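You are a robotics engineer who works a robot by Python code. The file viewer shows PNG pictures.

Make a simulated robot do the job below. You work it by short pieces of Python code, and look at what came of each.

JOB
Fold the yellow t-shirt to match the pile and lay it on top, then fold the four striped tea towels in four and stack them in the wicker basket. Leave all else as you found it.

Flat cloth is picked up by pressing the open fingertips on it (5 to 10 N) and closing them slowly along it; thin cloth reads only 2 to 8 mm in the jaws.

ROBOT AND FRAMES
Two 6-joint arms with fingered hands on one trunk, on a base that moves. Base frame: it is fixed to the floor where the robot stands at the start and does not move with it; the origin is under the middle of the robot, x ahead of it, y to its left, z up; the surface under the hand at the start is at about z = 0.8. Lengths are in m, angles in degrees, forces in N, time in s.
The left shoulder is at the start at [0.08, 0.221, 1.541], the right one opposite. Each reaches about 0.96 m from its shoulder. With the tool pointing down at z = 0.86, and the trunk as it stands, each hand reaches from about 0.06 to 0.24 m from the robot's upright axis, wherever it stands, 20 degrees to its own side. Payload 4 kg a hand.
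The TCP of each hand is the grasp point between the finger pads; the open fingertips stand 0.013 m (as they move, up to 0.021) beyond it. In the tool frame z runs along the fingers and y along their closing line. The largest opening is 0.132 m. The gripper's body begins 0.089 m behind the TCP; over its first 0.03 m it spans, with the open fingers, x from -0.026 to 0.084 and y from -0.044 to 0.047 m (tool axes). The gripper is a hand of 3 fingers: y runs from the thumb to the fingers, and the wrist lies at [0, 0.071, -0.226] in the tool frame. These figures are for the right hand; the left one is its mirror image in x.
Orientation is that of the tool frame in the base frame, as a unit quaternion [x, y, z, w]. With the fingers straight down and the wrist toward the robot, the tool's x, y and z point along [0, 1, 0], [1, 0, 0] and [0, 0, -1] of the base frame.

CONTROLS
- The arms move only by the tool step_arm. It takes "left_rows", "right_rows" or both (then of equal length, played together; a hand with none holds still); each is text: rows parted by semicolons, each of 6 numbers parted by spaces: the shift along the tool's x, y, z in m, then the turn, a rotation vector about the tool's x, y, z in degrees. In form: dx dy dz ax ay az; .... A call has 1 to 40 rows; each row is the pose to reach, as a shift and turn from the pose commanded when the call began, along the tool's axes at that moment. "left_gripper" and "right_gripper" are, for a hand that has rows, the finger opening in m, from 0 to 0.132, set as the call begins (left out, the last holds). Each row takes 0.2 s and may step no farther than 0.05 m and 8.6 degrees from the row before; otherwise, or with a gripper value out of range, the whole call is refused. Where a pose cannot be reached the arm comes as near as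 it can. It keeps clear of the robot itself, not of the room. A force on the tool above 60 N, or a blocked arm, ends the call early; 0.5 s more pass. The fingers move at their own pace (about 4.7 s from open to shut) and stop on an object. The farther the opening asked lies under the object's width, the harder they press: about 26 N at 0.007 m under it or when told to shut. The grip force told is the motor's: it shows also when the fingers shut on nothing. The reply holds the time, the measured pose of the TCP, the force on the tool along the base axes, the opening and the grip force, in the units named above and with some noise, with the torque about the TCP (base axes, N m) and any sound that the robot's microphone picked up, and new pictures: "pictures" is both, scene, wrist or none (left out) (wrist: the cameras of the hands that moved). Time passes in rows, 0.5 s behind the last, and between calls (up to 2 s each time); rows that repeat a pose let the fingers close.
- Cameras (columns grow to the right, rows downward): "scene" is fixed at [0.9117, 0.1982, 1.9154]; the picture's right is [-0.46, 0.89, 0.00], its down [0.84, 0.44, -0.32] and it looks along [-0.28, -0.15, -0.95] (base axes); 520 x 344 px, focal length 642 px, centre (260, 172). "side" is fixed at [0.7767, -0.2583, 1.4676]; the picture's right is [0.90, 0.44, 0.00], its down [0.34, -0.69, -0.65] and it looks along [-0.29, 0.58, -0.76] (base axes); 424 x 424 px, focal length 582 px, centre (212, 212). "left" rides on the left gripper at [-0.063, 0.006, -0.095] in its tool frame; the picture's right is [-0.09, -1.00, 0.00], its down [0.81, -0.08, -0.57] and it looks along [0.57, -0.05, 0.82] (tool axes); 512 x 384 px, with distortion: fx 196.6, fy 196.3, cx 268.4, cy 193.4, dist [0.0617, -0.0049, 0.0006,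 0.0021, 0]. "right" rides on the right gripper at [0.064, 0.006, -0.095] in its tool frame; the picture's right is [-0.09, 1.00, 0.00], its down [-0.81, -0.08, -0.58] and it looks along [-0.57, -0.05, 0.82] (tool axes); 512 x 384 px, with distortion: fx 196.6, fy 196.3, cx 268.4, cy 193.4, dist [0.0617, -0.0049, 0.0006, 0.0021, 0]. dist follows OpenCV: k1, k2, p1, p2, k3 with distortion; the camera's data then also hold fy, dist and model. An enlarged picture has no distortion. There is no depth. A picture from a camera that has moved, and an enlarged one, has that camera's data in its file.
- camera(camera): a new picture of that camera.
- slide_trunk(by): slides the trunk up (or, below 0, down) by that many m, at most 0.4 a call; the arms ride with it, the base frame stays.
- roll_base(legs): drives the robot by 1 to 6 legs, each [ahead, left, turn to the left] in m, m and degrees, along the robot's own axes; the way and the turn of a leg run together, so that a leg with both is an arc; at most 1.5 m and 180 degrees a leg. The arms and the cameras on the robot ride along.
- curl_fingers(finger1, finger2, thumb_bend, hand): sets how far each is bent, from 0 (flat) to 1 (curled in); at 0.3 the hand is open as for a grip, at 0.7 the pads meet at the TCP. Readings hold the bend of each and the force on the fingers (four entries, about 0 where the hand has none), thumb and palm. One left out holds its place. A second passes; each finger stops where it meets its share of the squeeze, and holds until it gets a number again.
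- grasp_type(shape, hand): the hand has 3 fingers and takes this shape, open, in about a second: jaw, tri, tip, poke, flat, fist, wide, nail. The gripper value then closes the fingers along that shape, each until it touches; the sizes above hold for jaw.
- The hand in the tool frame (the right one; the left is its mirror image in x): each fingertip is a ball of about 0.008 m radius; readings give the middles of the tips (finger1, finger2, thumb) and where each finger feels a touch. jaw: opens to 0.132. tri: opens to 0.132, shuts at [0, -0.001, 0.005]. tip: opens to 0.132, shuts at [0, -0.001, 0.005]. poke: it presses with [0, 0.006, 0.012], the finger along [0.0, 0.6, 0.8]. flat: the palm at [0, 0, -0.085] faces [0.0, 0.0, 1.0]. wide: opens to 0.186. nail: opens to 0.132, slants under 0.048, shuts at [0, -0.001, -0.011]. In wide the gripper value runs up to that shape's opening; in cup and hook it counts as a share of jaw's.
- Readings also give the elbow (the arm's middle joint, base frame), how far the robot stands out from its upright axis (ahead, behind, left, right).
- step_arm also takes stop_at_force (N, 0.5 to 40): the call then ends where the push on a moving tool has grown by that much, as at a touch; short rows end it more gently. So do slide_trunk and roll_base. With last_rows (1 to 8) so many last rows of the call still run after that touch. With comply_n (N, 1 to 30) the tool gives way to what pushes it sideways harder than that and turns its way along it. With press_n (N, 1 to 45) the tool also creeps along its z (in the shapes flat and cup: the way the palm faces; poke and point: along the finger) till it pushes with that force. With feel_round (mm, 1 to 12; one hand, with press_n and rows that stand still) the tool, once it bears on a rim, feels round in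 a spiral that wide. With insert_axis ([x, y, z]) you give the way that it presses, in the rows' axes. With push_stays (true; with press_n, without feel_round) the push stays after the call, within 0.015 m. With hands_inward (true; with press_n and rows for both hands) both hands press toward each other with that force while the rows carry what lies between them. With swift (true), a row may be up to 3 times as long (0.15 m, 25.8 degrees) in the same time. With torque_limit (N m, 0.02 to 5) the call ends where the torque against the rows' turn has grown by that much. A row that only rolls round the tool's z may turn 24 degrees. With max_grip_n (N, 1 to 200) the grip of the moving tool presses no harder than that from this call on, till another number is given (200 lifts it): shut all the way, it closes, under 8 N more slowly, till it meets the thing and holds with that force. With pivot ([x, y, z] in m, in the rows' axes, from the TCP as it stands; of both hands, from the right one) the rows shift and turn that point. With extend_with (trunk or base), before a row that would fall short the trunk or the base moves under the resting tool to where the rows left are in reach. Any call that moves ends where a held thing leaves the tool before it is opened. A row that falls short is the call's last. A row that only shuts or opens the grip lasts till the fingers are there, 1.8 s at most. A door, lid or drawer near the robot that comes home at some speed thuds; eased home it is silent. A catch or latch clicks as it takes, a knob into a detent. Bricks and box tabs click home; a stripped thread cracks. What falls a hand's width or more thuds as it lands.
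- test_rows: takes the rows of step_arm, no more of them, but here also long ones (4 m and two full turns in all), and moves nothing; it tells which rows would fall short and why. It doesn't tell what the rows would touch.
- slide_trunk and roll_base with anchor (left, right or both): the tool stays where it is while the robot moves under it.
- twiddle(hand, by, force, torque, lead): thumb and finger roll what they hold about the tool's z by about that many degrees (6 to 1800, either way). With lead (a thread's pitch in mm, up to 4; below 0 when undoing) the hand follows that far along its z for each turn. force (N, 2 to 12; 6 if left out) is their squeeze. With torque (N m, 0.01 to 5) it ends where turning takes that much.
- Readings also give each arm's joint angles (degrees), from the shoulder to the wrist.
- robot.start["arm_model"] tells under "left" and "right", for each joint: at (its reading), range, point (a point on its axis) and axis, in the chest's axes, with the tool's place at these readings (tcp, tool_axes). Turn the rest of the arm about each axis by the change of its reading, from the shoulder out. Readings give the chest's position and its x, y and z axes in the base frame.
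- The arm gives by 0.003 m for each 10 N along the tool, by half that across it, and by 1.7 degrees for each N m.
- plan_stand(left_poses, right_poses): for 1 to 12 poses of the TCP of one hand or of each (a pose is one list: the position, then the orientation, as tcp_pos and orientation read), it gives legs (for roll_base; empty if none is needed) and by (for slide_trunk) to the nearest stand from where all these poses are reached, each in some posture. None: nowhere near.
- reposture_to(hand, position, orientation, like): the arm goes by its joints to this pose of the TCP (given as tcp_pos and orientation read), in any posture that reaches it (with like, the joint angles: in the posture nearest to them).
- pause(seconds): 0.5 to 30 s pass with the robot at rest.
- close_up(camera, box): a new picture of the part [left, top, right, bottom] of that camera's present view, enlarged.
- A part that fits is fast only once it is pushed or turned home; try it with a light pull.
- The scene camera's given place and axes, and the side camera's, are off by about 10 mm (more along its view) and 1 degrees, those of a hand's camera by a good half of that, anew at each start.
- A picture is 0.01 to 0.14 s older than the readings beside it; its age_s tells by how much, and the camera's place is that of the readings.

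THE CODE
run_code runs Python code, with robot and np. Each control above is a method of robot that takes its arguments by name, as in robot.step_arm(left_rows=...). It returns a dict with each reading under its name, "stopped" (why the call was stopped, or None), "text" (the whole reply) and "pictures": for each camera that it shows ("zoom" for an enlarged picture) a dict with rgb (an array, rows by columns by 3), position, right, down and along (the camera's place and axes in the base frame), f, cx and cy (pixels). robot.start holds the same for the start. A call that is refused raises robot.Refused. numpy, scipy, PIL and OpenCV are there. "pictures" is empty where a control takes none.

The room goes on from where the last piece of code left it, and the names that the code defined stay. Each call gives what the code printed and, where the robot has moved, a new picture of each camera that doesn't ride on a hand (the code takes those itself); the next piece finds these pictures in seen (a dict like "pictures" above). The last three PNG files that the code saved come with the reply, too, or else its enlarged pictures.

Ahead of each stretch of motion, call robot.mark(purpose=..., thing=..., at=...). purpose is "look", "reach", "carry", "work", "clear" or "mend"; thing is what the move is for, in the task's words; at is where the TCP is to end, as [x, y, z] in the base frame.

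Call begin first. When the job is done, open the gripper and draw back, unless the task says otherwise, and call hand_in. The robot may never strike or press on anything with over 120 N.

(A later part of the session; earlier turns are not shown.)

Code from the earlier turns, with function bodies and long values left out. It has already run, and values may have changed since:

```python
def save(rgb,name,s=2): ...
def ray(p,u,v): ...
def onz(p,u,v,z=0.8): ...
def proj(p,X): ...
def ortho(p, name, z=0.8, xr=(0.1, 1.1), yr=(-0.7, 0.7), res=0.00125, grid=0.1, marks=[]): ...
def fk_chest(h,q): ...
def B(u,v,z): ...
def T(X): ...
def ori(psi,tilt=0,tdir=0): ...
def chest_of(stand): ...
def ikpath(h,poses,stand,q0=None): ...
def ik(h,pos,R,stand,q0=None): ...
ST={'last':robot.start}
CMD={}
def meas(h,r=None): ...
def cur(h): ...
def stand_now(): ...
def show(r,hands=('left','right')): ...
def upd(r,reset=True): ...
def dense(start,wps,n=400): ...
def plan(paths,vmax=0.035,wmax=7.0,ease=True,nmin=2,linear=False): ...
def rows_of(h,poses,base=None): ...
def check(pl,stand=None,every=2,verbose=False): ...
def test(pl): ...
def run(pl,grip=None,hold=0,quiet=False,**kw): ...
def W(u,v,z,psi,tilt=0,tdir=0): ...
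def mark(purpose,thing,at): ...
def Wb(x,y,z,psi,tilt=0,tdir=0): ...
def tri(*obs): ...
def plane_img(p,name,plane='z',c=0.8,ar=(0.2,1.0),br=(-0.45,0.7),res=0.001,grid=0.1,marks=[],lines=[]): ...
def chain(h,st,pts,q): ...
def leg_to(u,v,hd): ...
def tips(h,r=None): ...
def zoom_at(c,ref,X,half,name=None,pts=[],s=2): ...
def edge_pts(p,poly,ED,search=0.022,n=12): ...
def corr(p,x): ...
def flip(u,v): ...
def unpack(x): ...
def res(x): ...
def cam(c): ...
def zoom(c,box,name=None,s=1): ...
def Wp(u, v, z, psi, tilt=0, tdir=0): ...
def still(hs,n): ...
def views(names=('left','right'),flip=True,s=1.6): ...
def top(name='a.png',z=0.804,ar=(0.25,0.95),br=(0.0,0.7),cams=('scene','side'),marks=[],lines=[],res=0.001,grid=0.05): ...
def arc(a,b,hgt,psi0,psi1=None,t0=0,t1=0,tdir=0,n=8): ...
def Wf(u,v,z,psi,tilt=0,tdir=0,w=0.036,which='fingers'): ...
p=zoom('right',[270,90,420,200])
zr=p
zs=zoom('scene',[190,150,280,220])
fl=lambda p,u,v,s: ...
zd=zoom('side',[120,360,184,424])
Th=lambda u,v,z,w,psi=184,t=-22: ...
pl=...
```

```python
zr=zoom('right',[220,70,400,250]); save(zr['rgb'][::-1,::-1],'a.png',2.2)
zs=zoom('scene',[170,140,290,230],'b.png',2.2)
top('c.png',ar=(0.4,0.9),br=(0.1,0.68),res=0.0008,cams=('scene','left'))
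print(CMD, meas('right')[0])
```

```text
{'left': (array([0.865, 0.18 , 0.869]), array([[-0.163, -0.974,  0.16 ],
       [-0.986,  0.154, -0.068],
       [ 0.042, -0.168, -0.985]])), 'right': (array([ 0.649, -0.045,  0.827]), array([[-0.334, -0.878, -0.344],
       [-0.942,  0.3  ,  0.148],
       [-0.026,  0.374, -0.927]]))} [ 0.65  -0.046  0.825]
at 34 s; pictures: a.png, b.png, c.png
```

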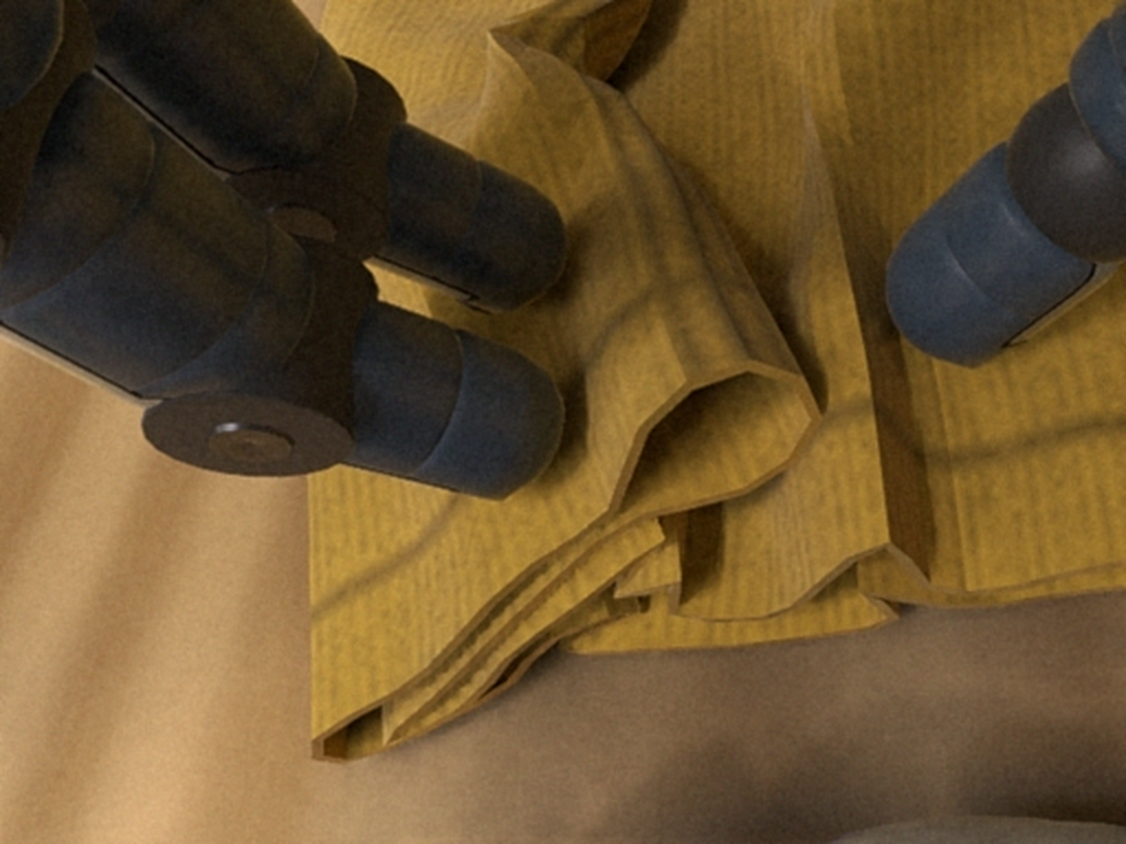

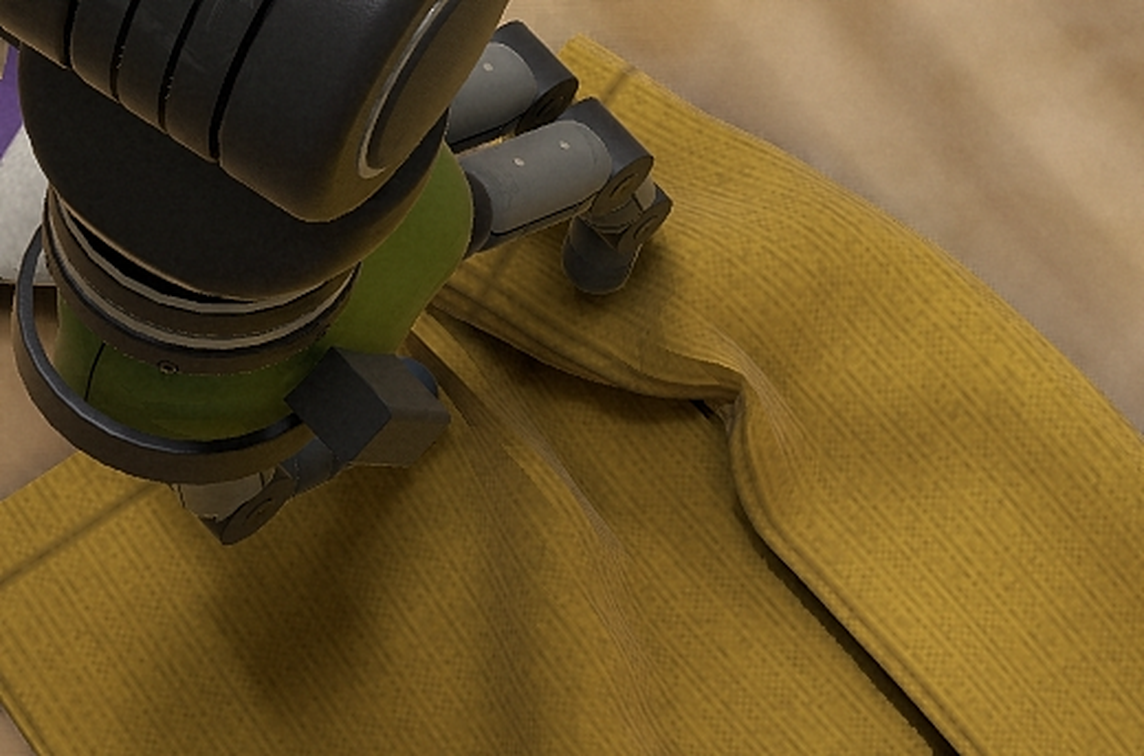

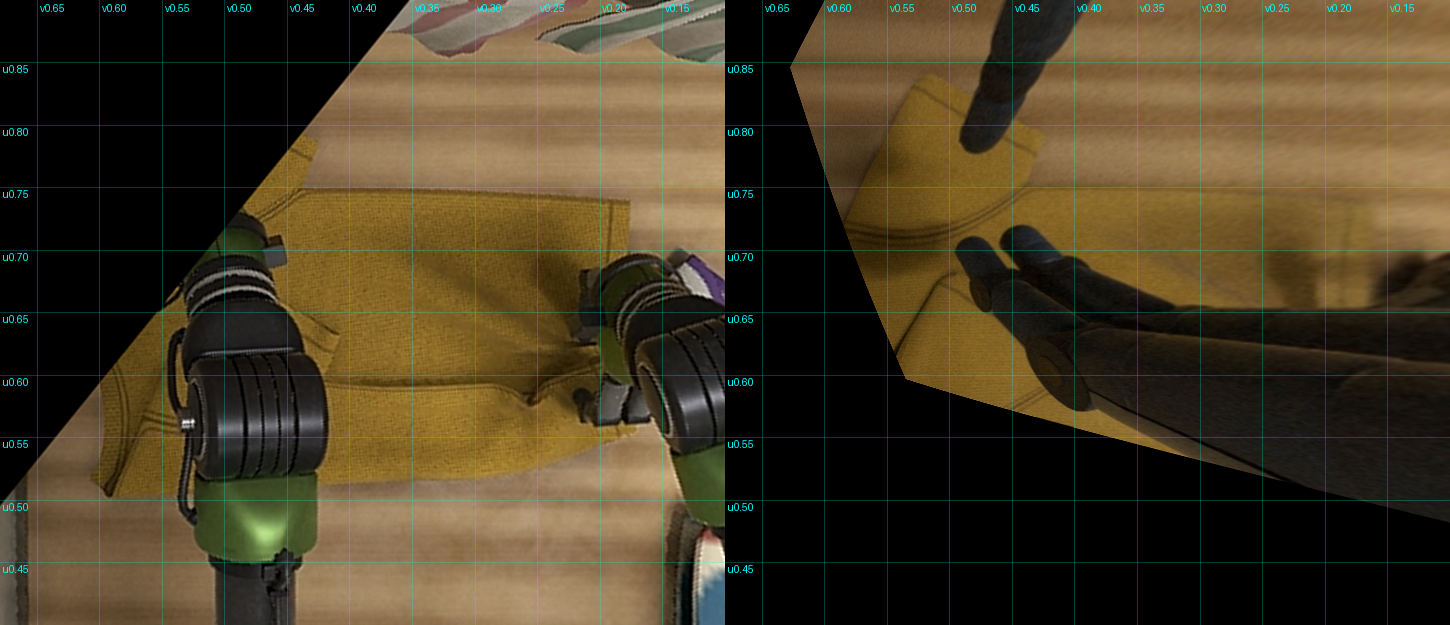

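```python
CMD['right']=None
pl=plan({'right':[W(0.613,0.213,0.829,184,-5)]},nmin=3,ease=False)
r=run(pl,quiet=True)
r=run(still(('right',),6),grip={'right':0.0})
pl=plan({'right':[W(0.585,0.205,0.855,182,-3),W(0.505,0.188,0.866,180,0)]},vmax=0.018)
r=run(pl)
views(('right',)); zoom('side',[40,200,264,424],'z.png',2)
```

```text
t=38.9 stopped=None stand=[ 0.06   0.27  -0.3    1.426]
 right uvz=[0.611 0.212 0.827] psi=-176 zax=[-0.1  0.  -1. ] F=[0.4 0.3 0.2] w=0.0000 g=25.8 q=[ -21   11    0   85  -10  -62 -161] ff=[0.0, 0.1, 0.1, 0.0, 0.0, 0.0]
t=41.4 stopped=None stand=[ 0.06   0.27  -0.3    1.426]
 right uvz=[0.503 0.187 0.864] psi=-180 zax=[-0.01  0.   -1.  ] F=[ 0.7  0.3 -0.4] w=0.0000 g=26.1 q=[ -26   -8    0  111  -17  -67 -153] ff=[0.1, 0.0, 0.1, 0.0, 0.2, 0.0]
at 42 s; pictures: scene, side, right.png, z.png
```

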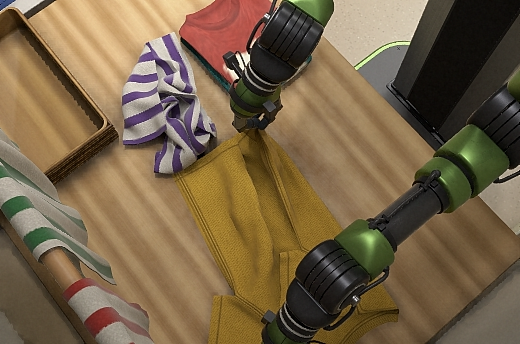

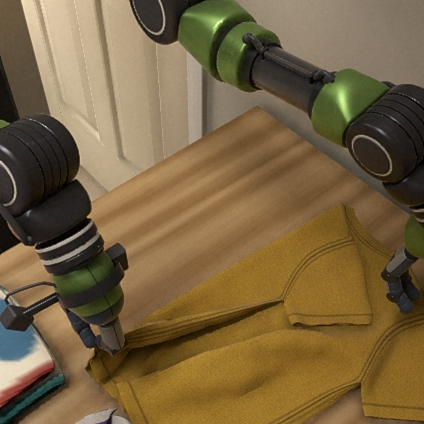

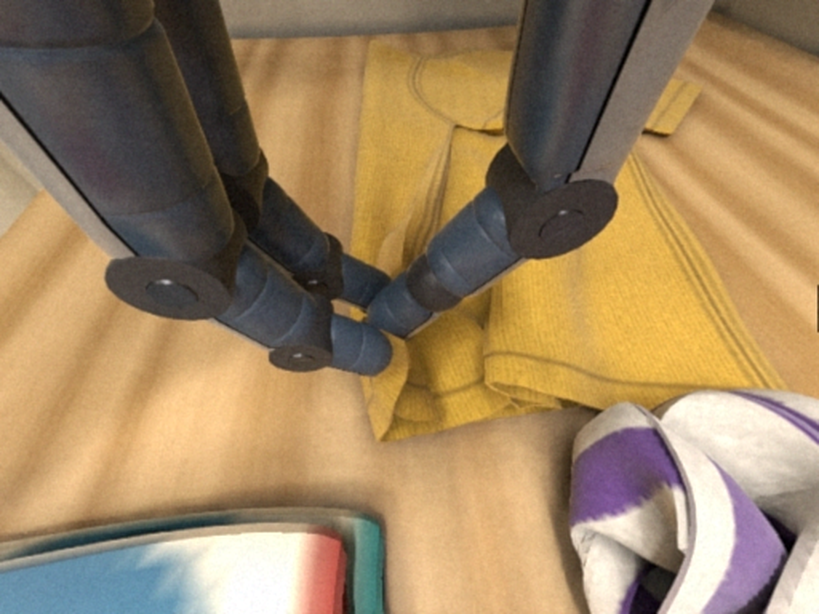

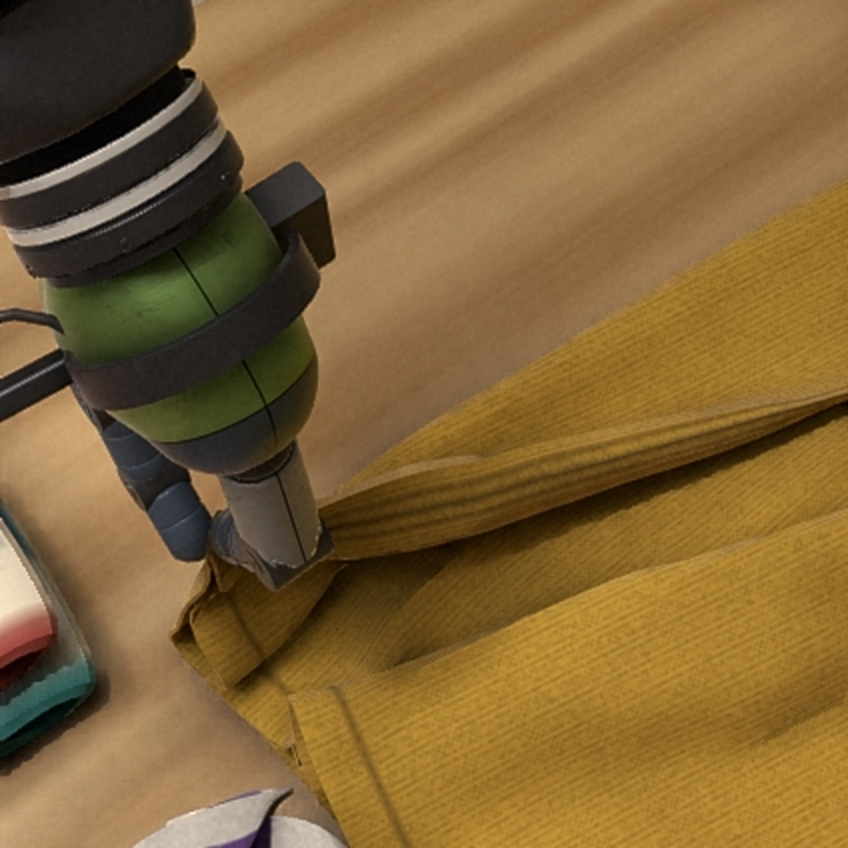

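```python
top('a.png',ar=(0.4,0.9),br=(0.1,0.68),res=0.0008,cams=('scene','side'))
zr=zoom('right',[100,60,340,240]); save(zr['rgb'][::-1,::-1],'b.png',2.2)
zs=zoom('scene',[150,110,330,290],'c.png',2.4)
```

```text
at 42 s; pictures: a.png, b.png, c.png
```

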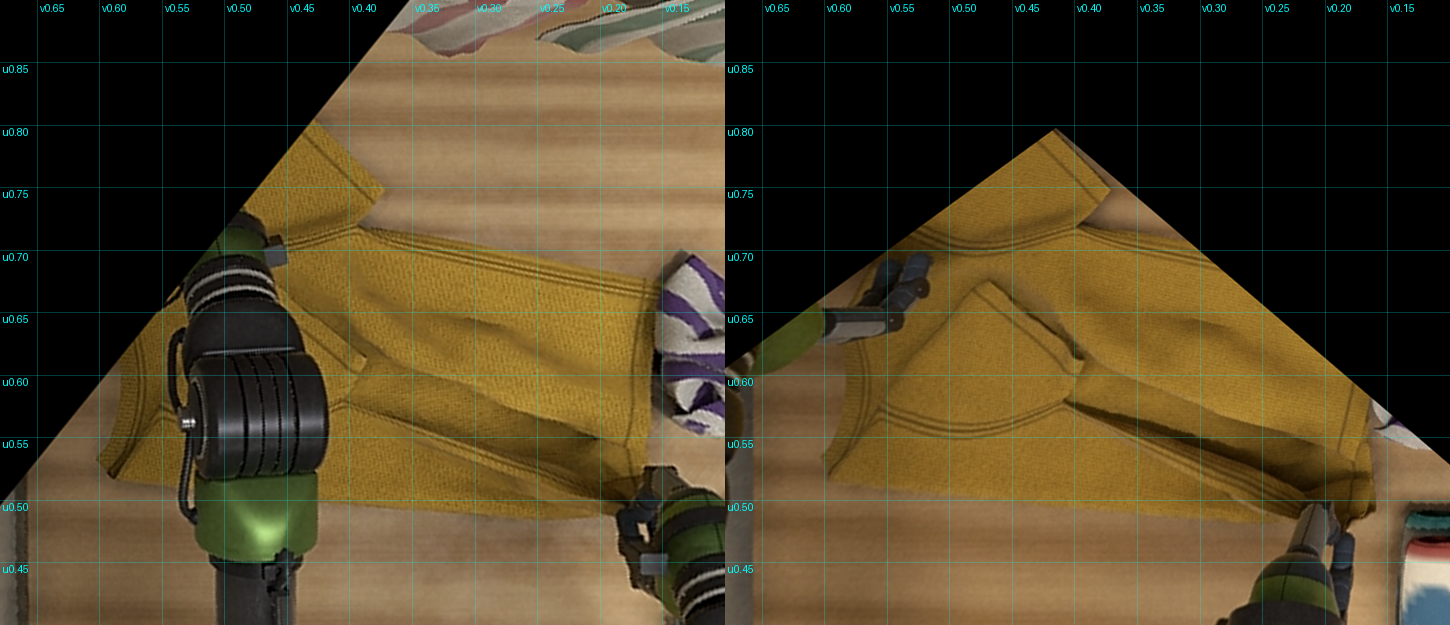

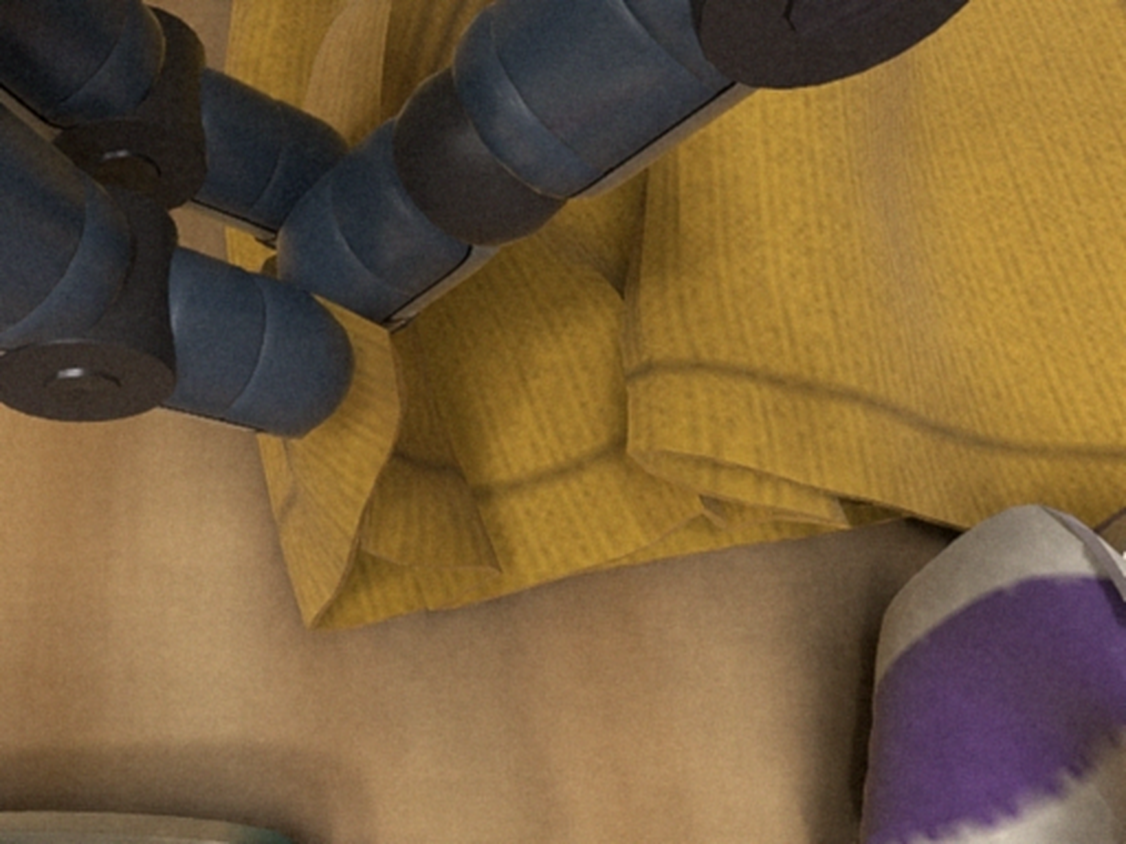

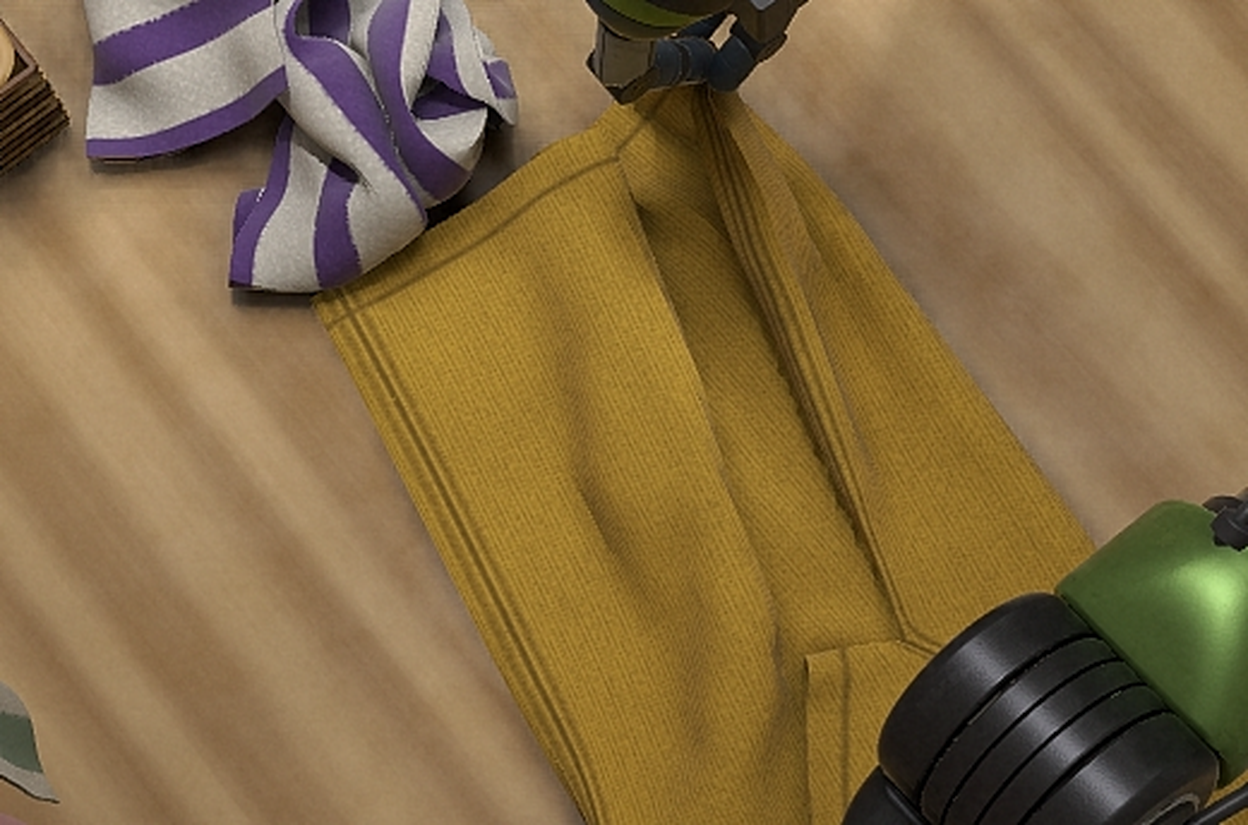

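```python
def cur(h):
    p,R=meas(h); F=np.array(ST['last'][h+'_ft_force'],float)
    if np.linalg.norm(F)>2.5:
        Fl=R.T@F; p=p-R@(Fl*np.array([0.00015,0.00015,0.0003]))
    return p,R
pl=plan({'right':[W(0.53,0.185,0.858,178,-5),W(0.55,0.181,0.830,176,-15)]},vmax=0.014)
mark('mend','yellow t-shirt, near hem corner',pl['right'][-1][0])
r=run(pl,quiet=True)
r=run(still(('right',),4),grip={'right':0.022},quiet=True)
pl=plan({'right':[W(0.565,0.183,0.862,176,-10),W(0.63,0.19,0.875,172,0)]},vmax=0.02)
r=run(pl)
top('a.png',ar=(0.4,0.9),br=(0.1,0.68),res=0.0008,cams=('scene','side'))
views(('right',)); 
```

```text
t=47.5 stopped=None stand=[ 0.06   0.27  -0.3    1.426]
 right uvz=[0.63  0.19  0.874] psi=172 zax=[-0.  0. -1.] F=[ 0.4 -0.5 -0.3] w=0.0210 g=0.0 q=[ -20   10    0   92  -19  -67 -150] ff=[0.0, 0.1, 0.1, 0.1, 0.1, 0.1]
at 47 s; pictures: scene, side, a.png, right.png
```

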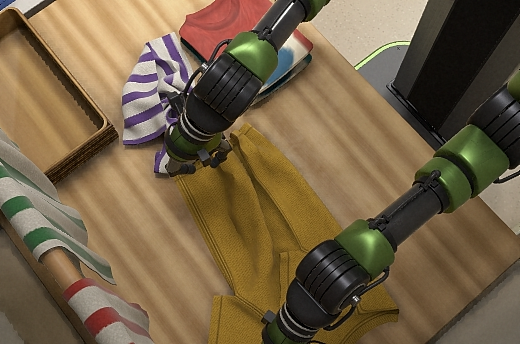

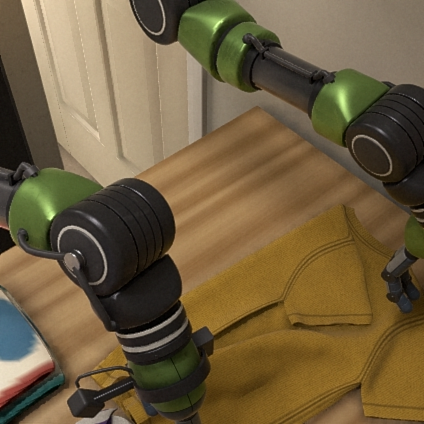

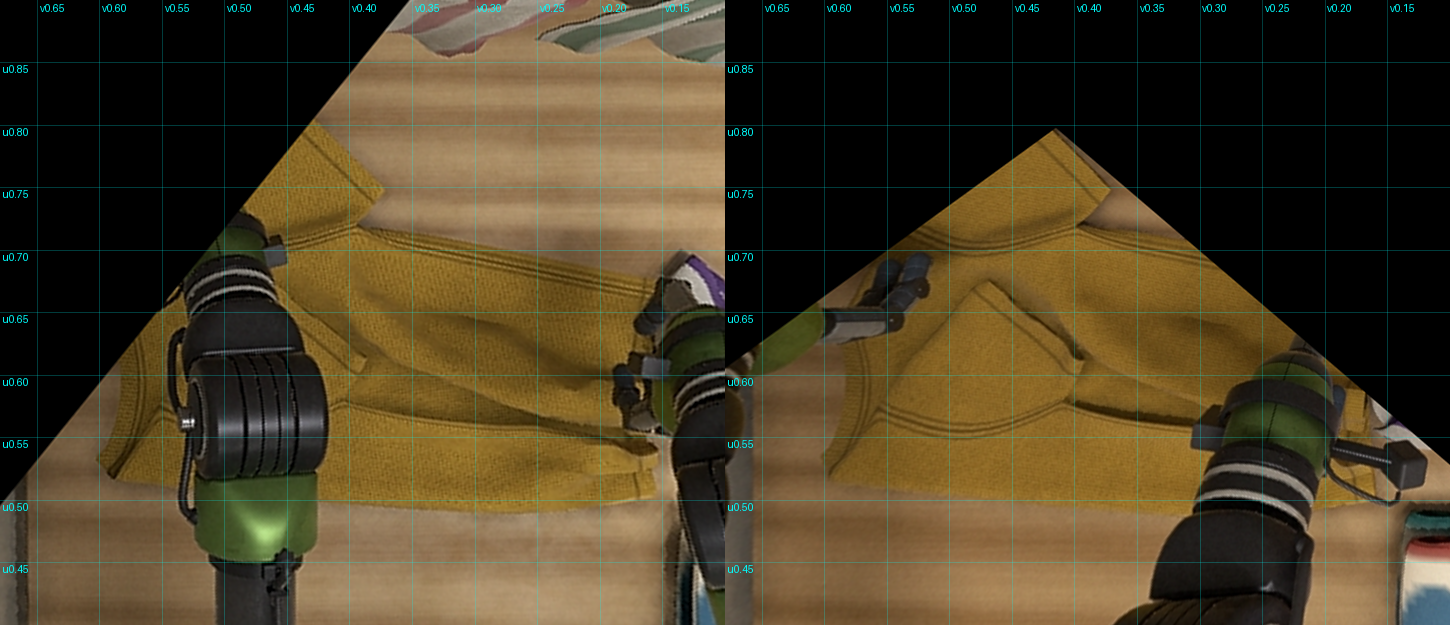

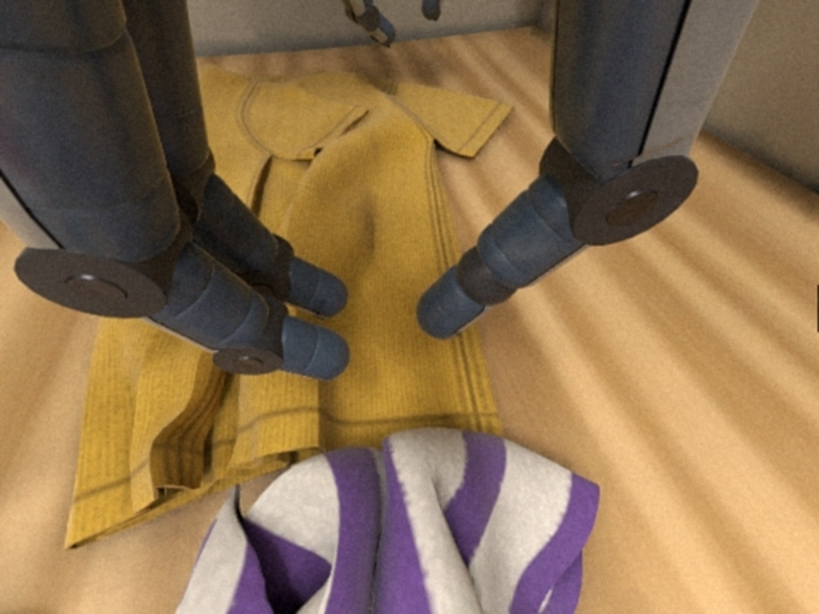

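```python
def pinch(paths,F=7,vmax=0.03,nclose=6,quiet=False):
    """paths end about 8 mm over the touch; press, then shut"""
    hs=tuple(paths)
    r=run(plan(paths,vmax=vmax),quiet=True)
    r=run(still(hs,6),press_n=F,quiet=quiet)
    r=run(still(hs,nclose),grip={h:0.0 for h in hs},press_n=F,quiet=quiet)
    return r
mark('reach','yellow t-shirt, far hem corner',B(0.662,0.19,0.816))
r=pinch({'right':[Wp(0.658,0.19,0.85,172),Wp(0.662,0.19,0.823,172)]},vmax=0.018,nclose=5)
mark('mend','yellow t-shirt, draw out the pleat',B(0.725,0.195,0.83))
r=run(plan({'right':[W(0.675,0.192,0.828,173),W(0.728,0.196,0.828,178)]},vmax=0.012))
top('a.png',ar=(0.4,0.9),br=(0.1,0.68),res=0.0008,cams=('scene','side'))
views(('right',)); 
```

```text
t=50.6 stopped=None stand=[ 0.06   0.27  -0.3    1.426]
 right uvz=[0.663 0.19  0.816] psi=172 zax=[-0.03  0.   -1.  ] F=[-0.9 -1.6  9.3] w=0.0218 g=0.0 q=[ -19   16    0   75  -19  -57 -148] ff=[0.0, 0.1, 0.1, 0.1, 0.1, 0.0]
t=53.2 stopped=None stand=[ 0.06   0.27  -0.3    1.426]
 right uvz=[0.663 0.191 0.816] psi=172 zax=[-0.03  0.   -1.  ] F=[0.3 0.2 7.2] w=0.0000 g=26.1 q=[ -18   16    0   75  -19  -57 -148] ff=[0.0, 0.0, 0.1, 0.1, 0.1, 0.0]
t=55.6 stopped=None stand=[ 0.06   0.27  -0.3    1.426]
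 right uvz=[0.727 0.196 0.826] psi=178 zax=[-0.01  0.   -1.  ] F=[ 0.4 -0.   0.1] w=0.0000 g=26.1 q=[ -16   26    0   62  -15  -50 -156] ff=[0.0, 0.0, 0.0, 0.1, 0.0, 0.1]
at 56 s; pictures: scene, side, a.png, right.png
```

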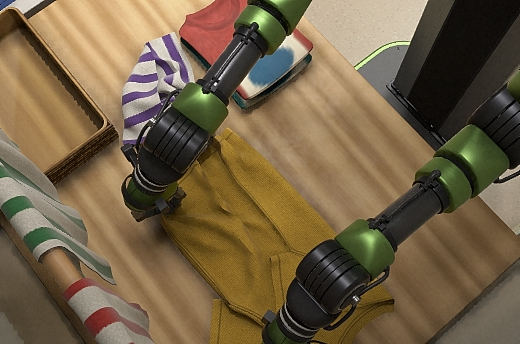

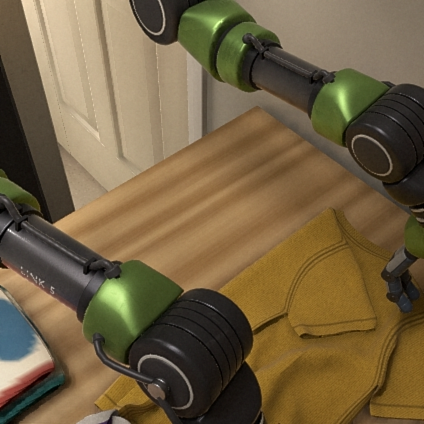

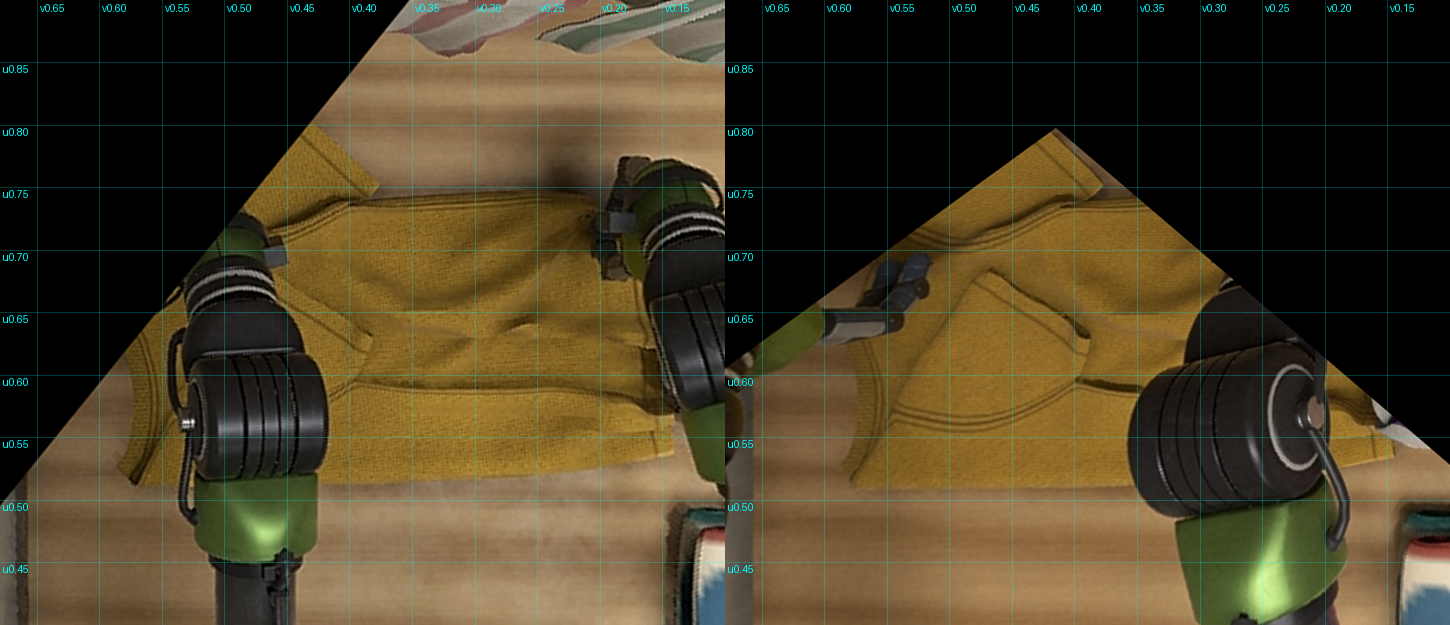

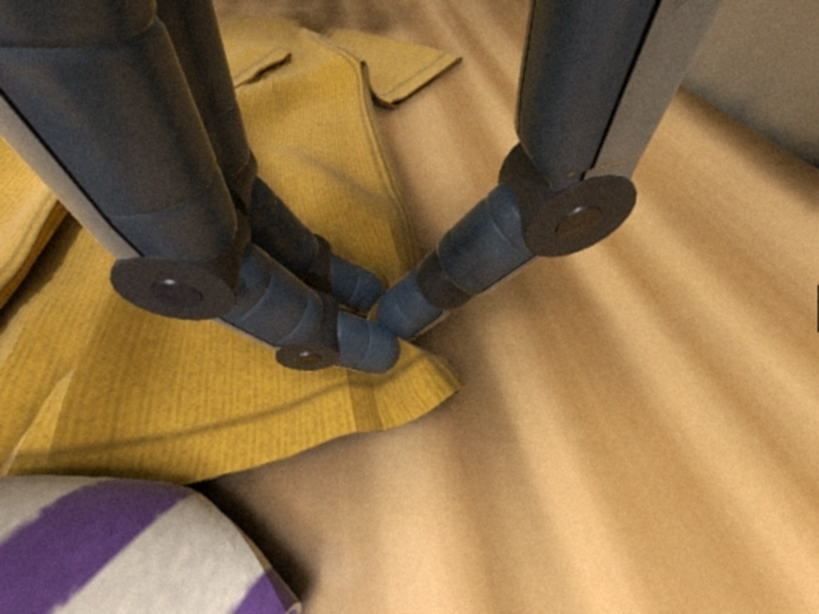

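```python
zs=zoom('scene',[140,110,380,330],'a.png',2.4)
zoom('side',[80,190,424,424],'b.png',2.4)
p=cam('left'); save(p['rgb'][::-1,::-1],'c.png',2)
```

```text
at 56 s; pictures: a.png, b.png, c.png
```

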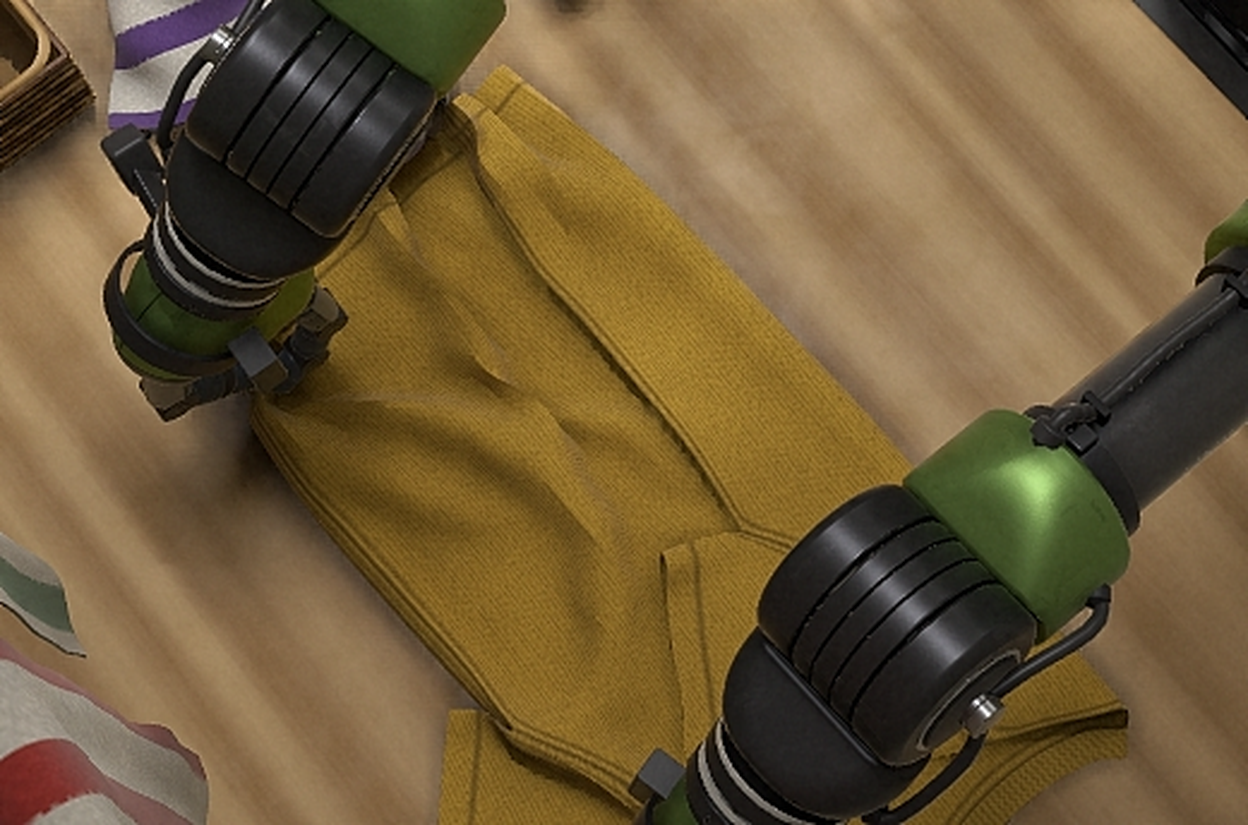

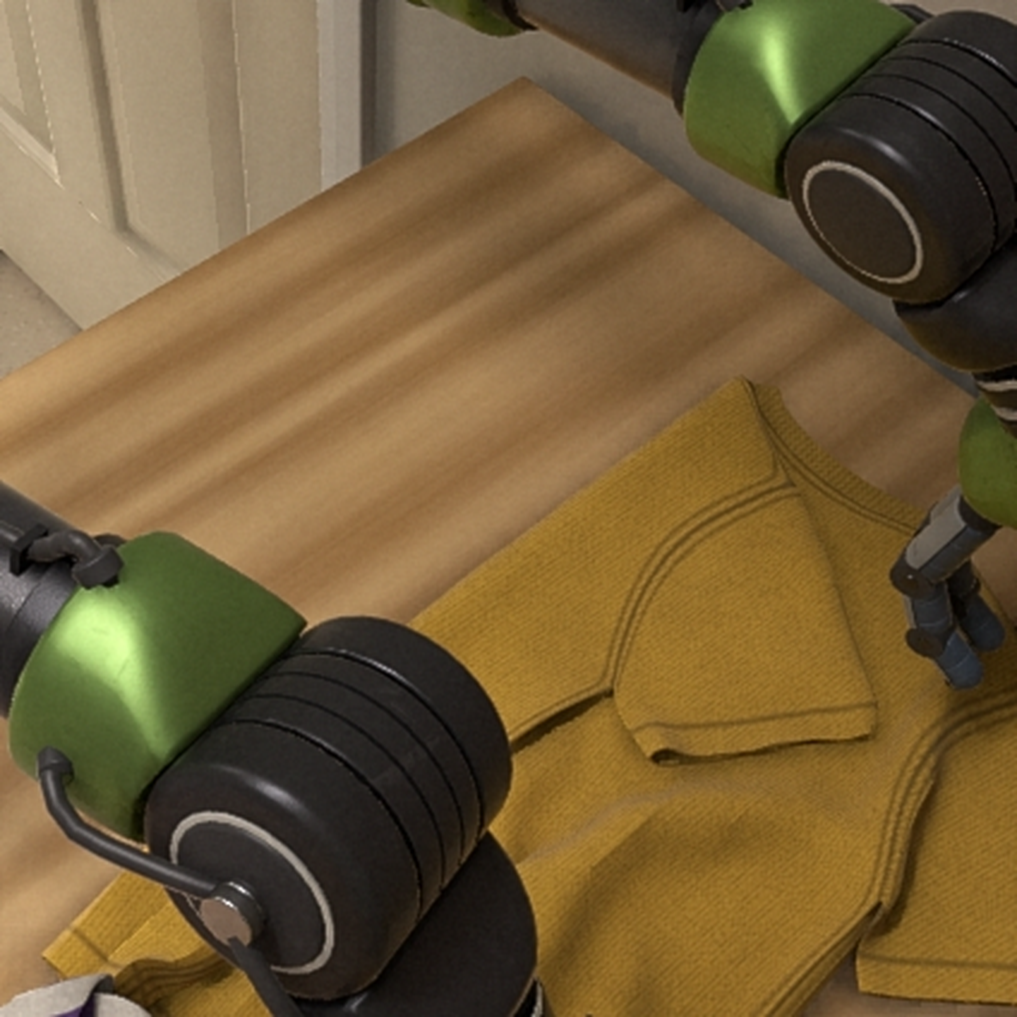

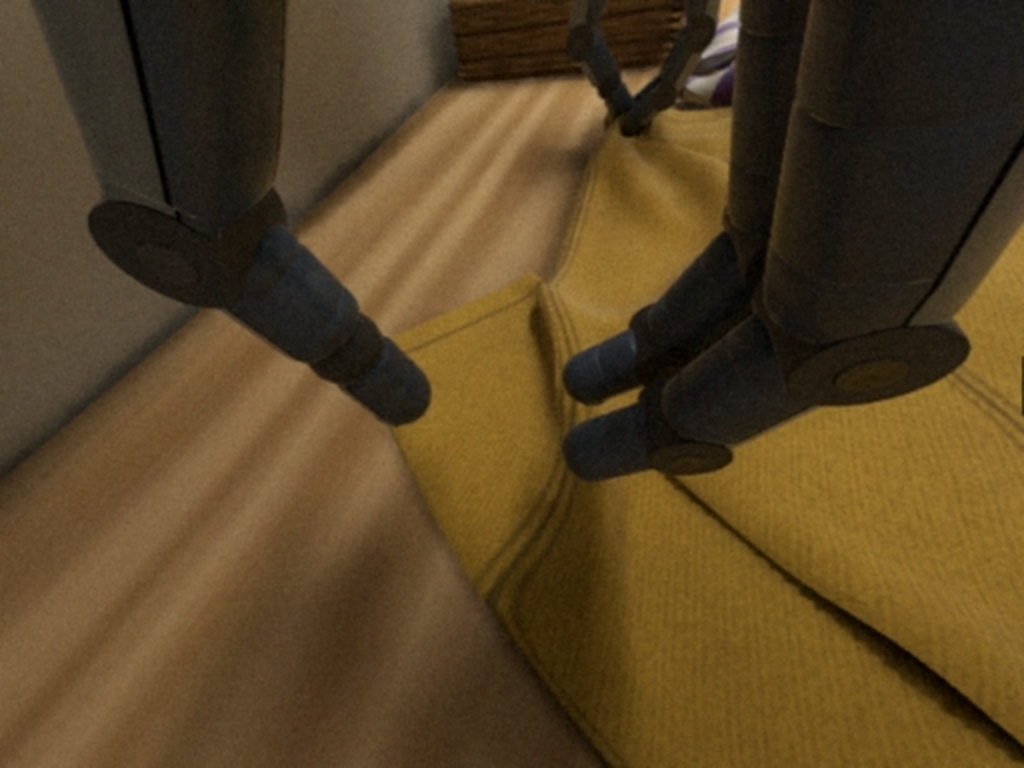

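```python
top('a.png',ar=(0.55,0.9),br=(0.3,0.68),res=0.0005,cams=('left','right'))
```

```text
at 56 s; pictures: a.png
```

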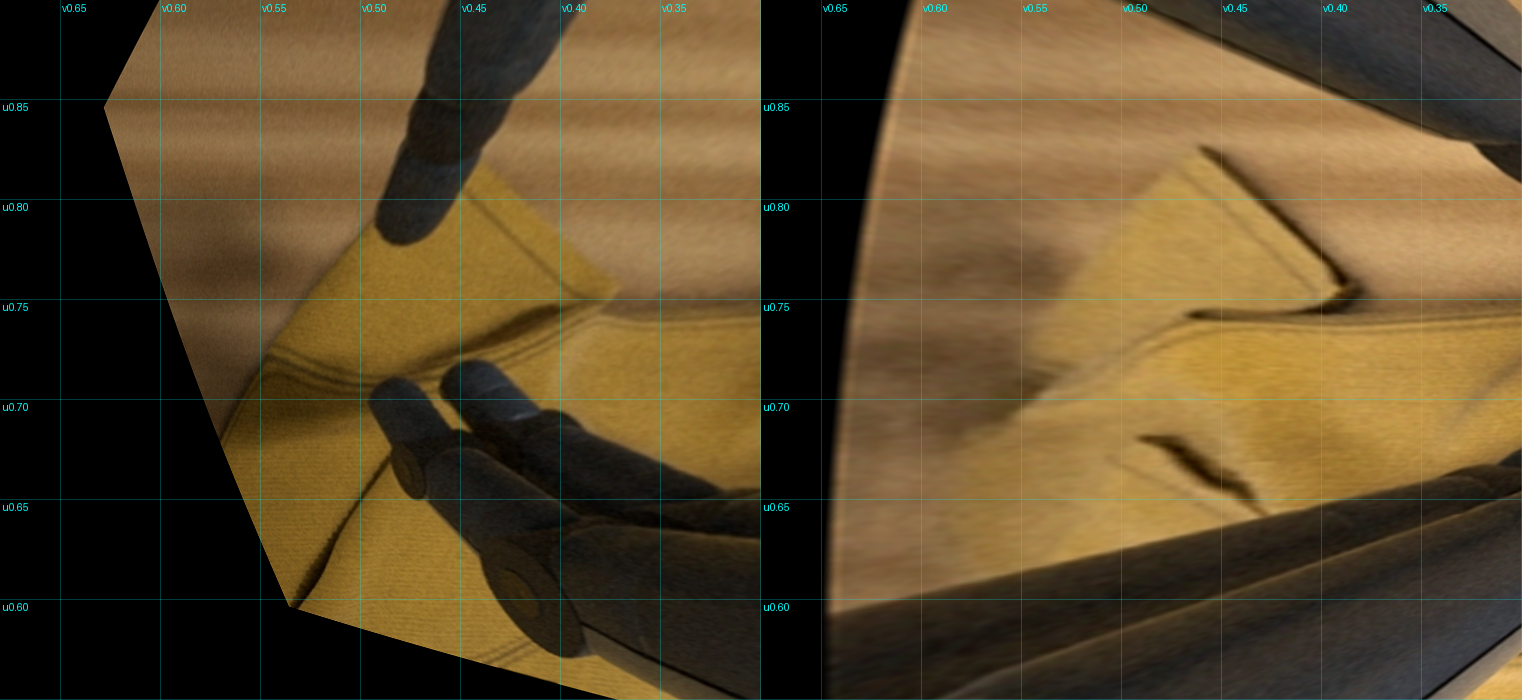

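```python
pth={'left':[Wp(0.795,0.46,0.85,-170),Wp(0.806,0.452,0.823,-172)]}
check(plan(pth))
mark('reach','yellow t-shirt, far sleeve',B(0.806,0.452,0.816))
r=run(plan(pth,vmax=0.02),grip={'left':0.022},quiet=True)
r=run(still(('left',),6),press_n=7)
r=run(still(('left',),5),grip={'left':0.0},press_n=7)
pl=plan({'left':[W(0.80,0.475,0.87,-170),W(0.765,0.51,0.965,-168,10)],'right':[W(0.715,0.2,0.87,178),W(0.675,0.208,0.935,180,10)]},vmax=0.02)
check(pl)
mark('work','yellow t-shirt, far side',pl['left'][-1][0])
r=run(pl)
views(('left','right')); zoom('side',[80,140,424,424],'z.png',2.2)
```

```text
left rows 6 worst 0.00 qend [  -4   43    0   30  -13  -37 -160] wrist u max 0.744 v 0.443..0.485 |q5|max 49 elbow 30..79 |q6|max 160
t=60.7 stopped=None stand=[ 0.06   0.27  -0.3    1.426]
 left uvz=[0.807 0.453 0.817] psi=-172 zax=[-0.03  0.   -1.  ] F=[-0.7  0.7  7.4] w=0.0207 g=0.1 q=[  -4   44    0   28  -14  -36 -159] ff=[0.0, 0.1, 0.0, 0.1, 0.0, 0.0]
t=63.3 stopped=None stand=[ 0.06   0.27  -0.3    1.426]
 left uvz=[0.807 0.452 0.816] psi=-172 zax=[-0.03  0.   -1.  ] F=[-2.2 -0.5  7.6] w=0.0000 g=25.7 q=[  -4   45    0   27  -14  -35 -159] ff=[0.1, 0.0, 0.0, 0.0, 0.0, 0.0]
left rows 11 worst 0.00 qend [   1   23    0   86   -8  -60 -167] wrist u max 0.744 v 0.444..0.495 |q5|max 60 elbow 27..86 |q6|max 166
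right rows 11 worst 0.00 qend [ -21   13    0   96  -18  -62 -158] wrist u max 0.656 v 0.199..0.208 |q5|max 62 elbow 62..96 |q6|max 158
t=66.8 stopped=None stand=[ 0.06   0.27  -0.3    1.426]
 left uvz=[0.763 0.511 0.964] psi=-168 zax=[ 0.17 -0.   -0.98] F=[ 0.5  0.2 -0.1] w=0.0000 g=3.0 q=[   1   22    0   88   -8  -61 -168] ff=[0.1, 0.1, 0.0, 0.0, 0.0, 0.1]
 right uvz=[0.676 0.208 0.935] psi=-180 zax=[ 0.17  0.   -0.98] F=[ 0.3 -0.1 -1.1] w=0.0000 g=26.4 q=[ -21   13    0   97  -18  -62 -158] ff=[0.0, 0.0, 0.1, 0.0, 0.0, 0.0]
at 67 s; pictures: scene, side, left.png, right.png, z.png
```

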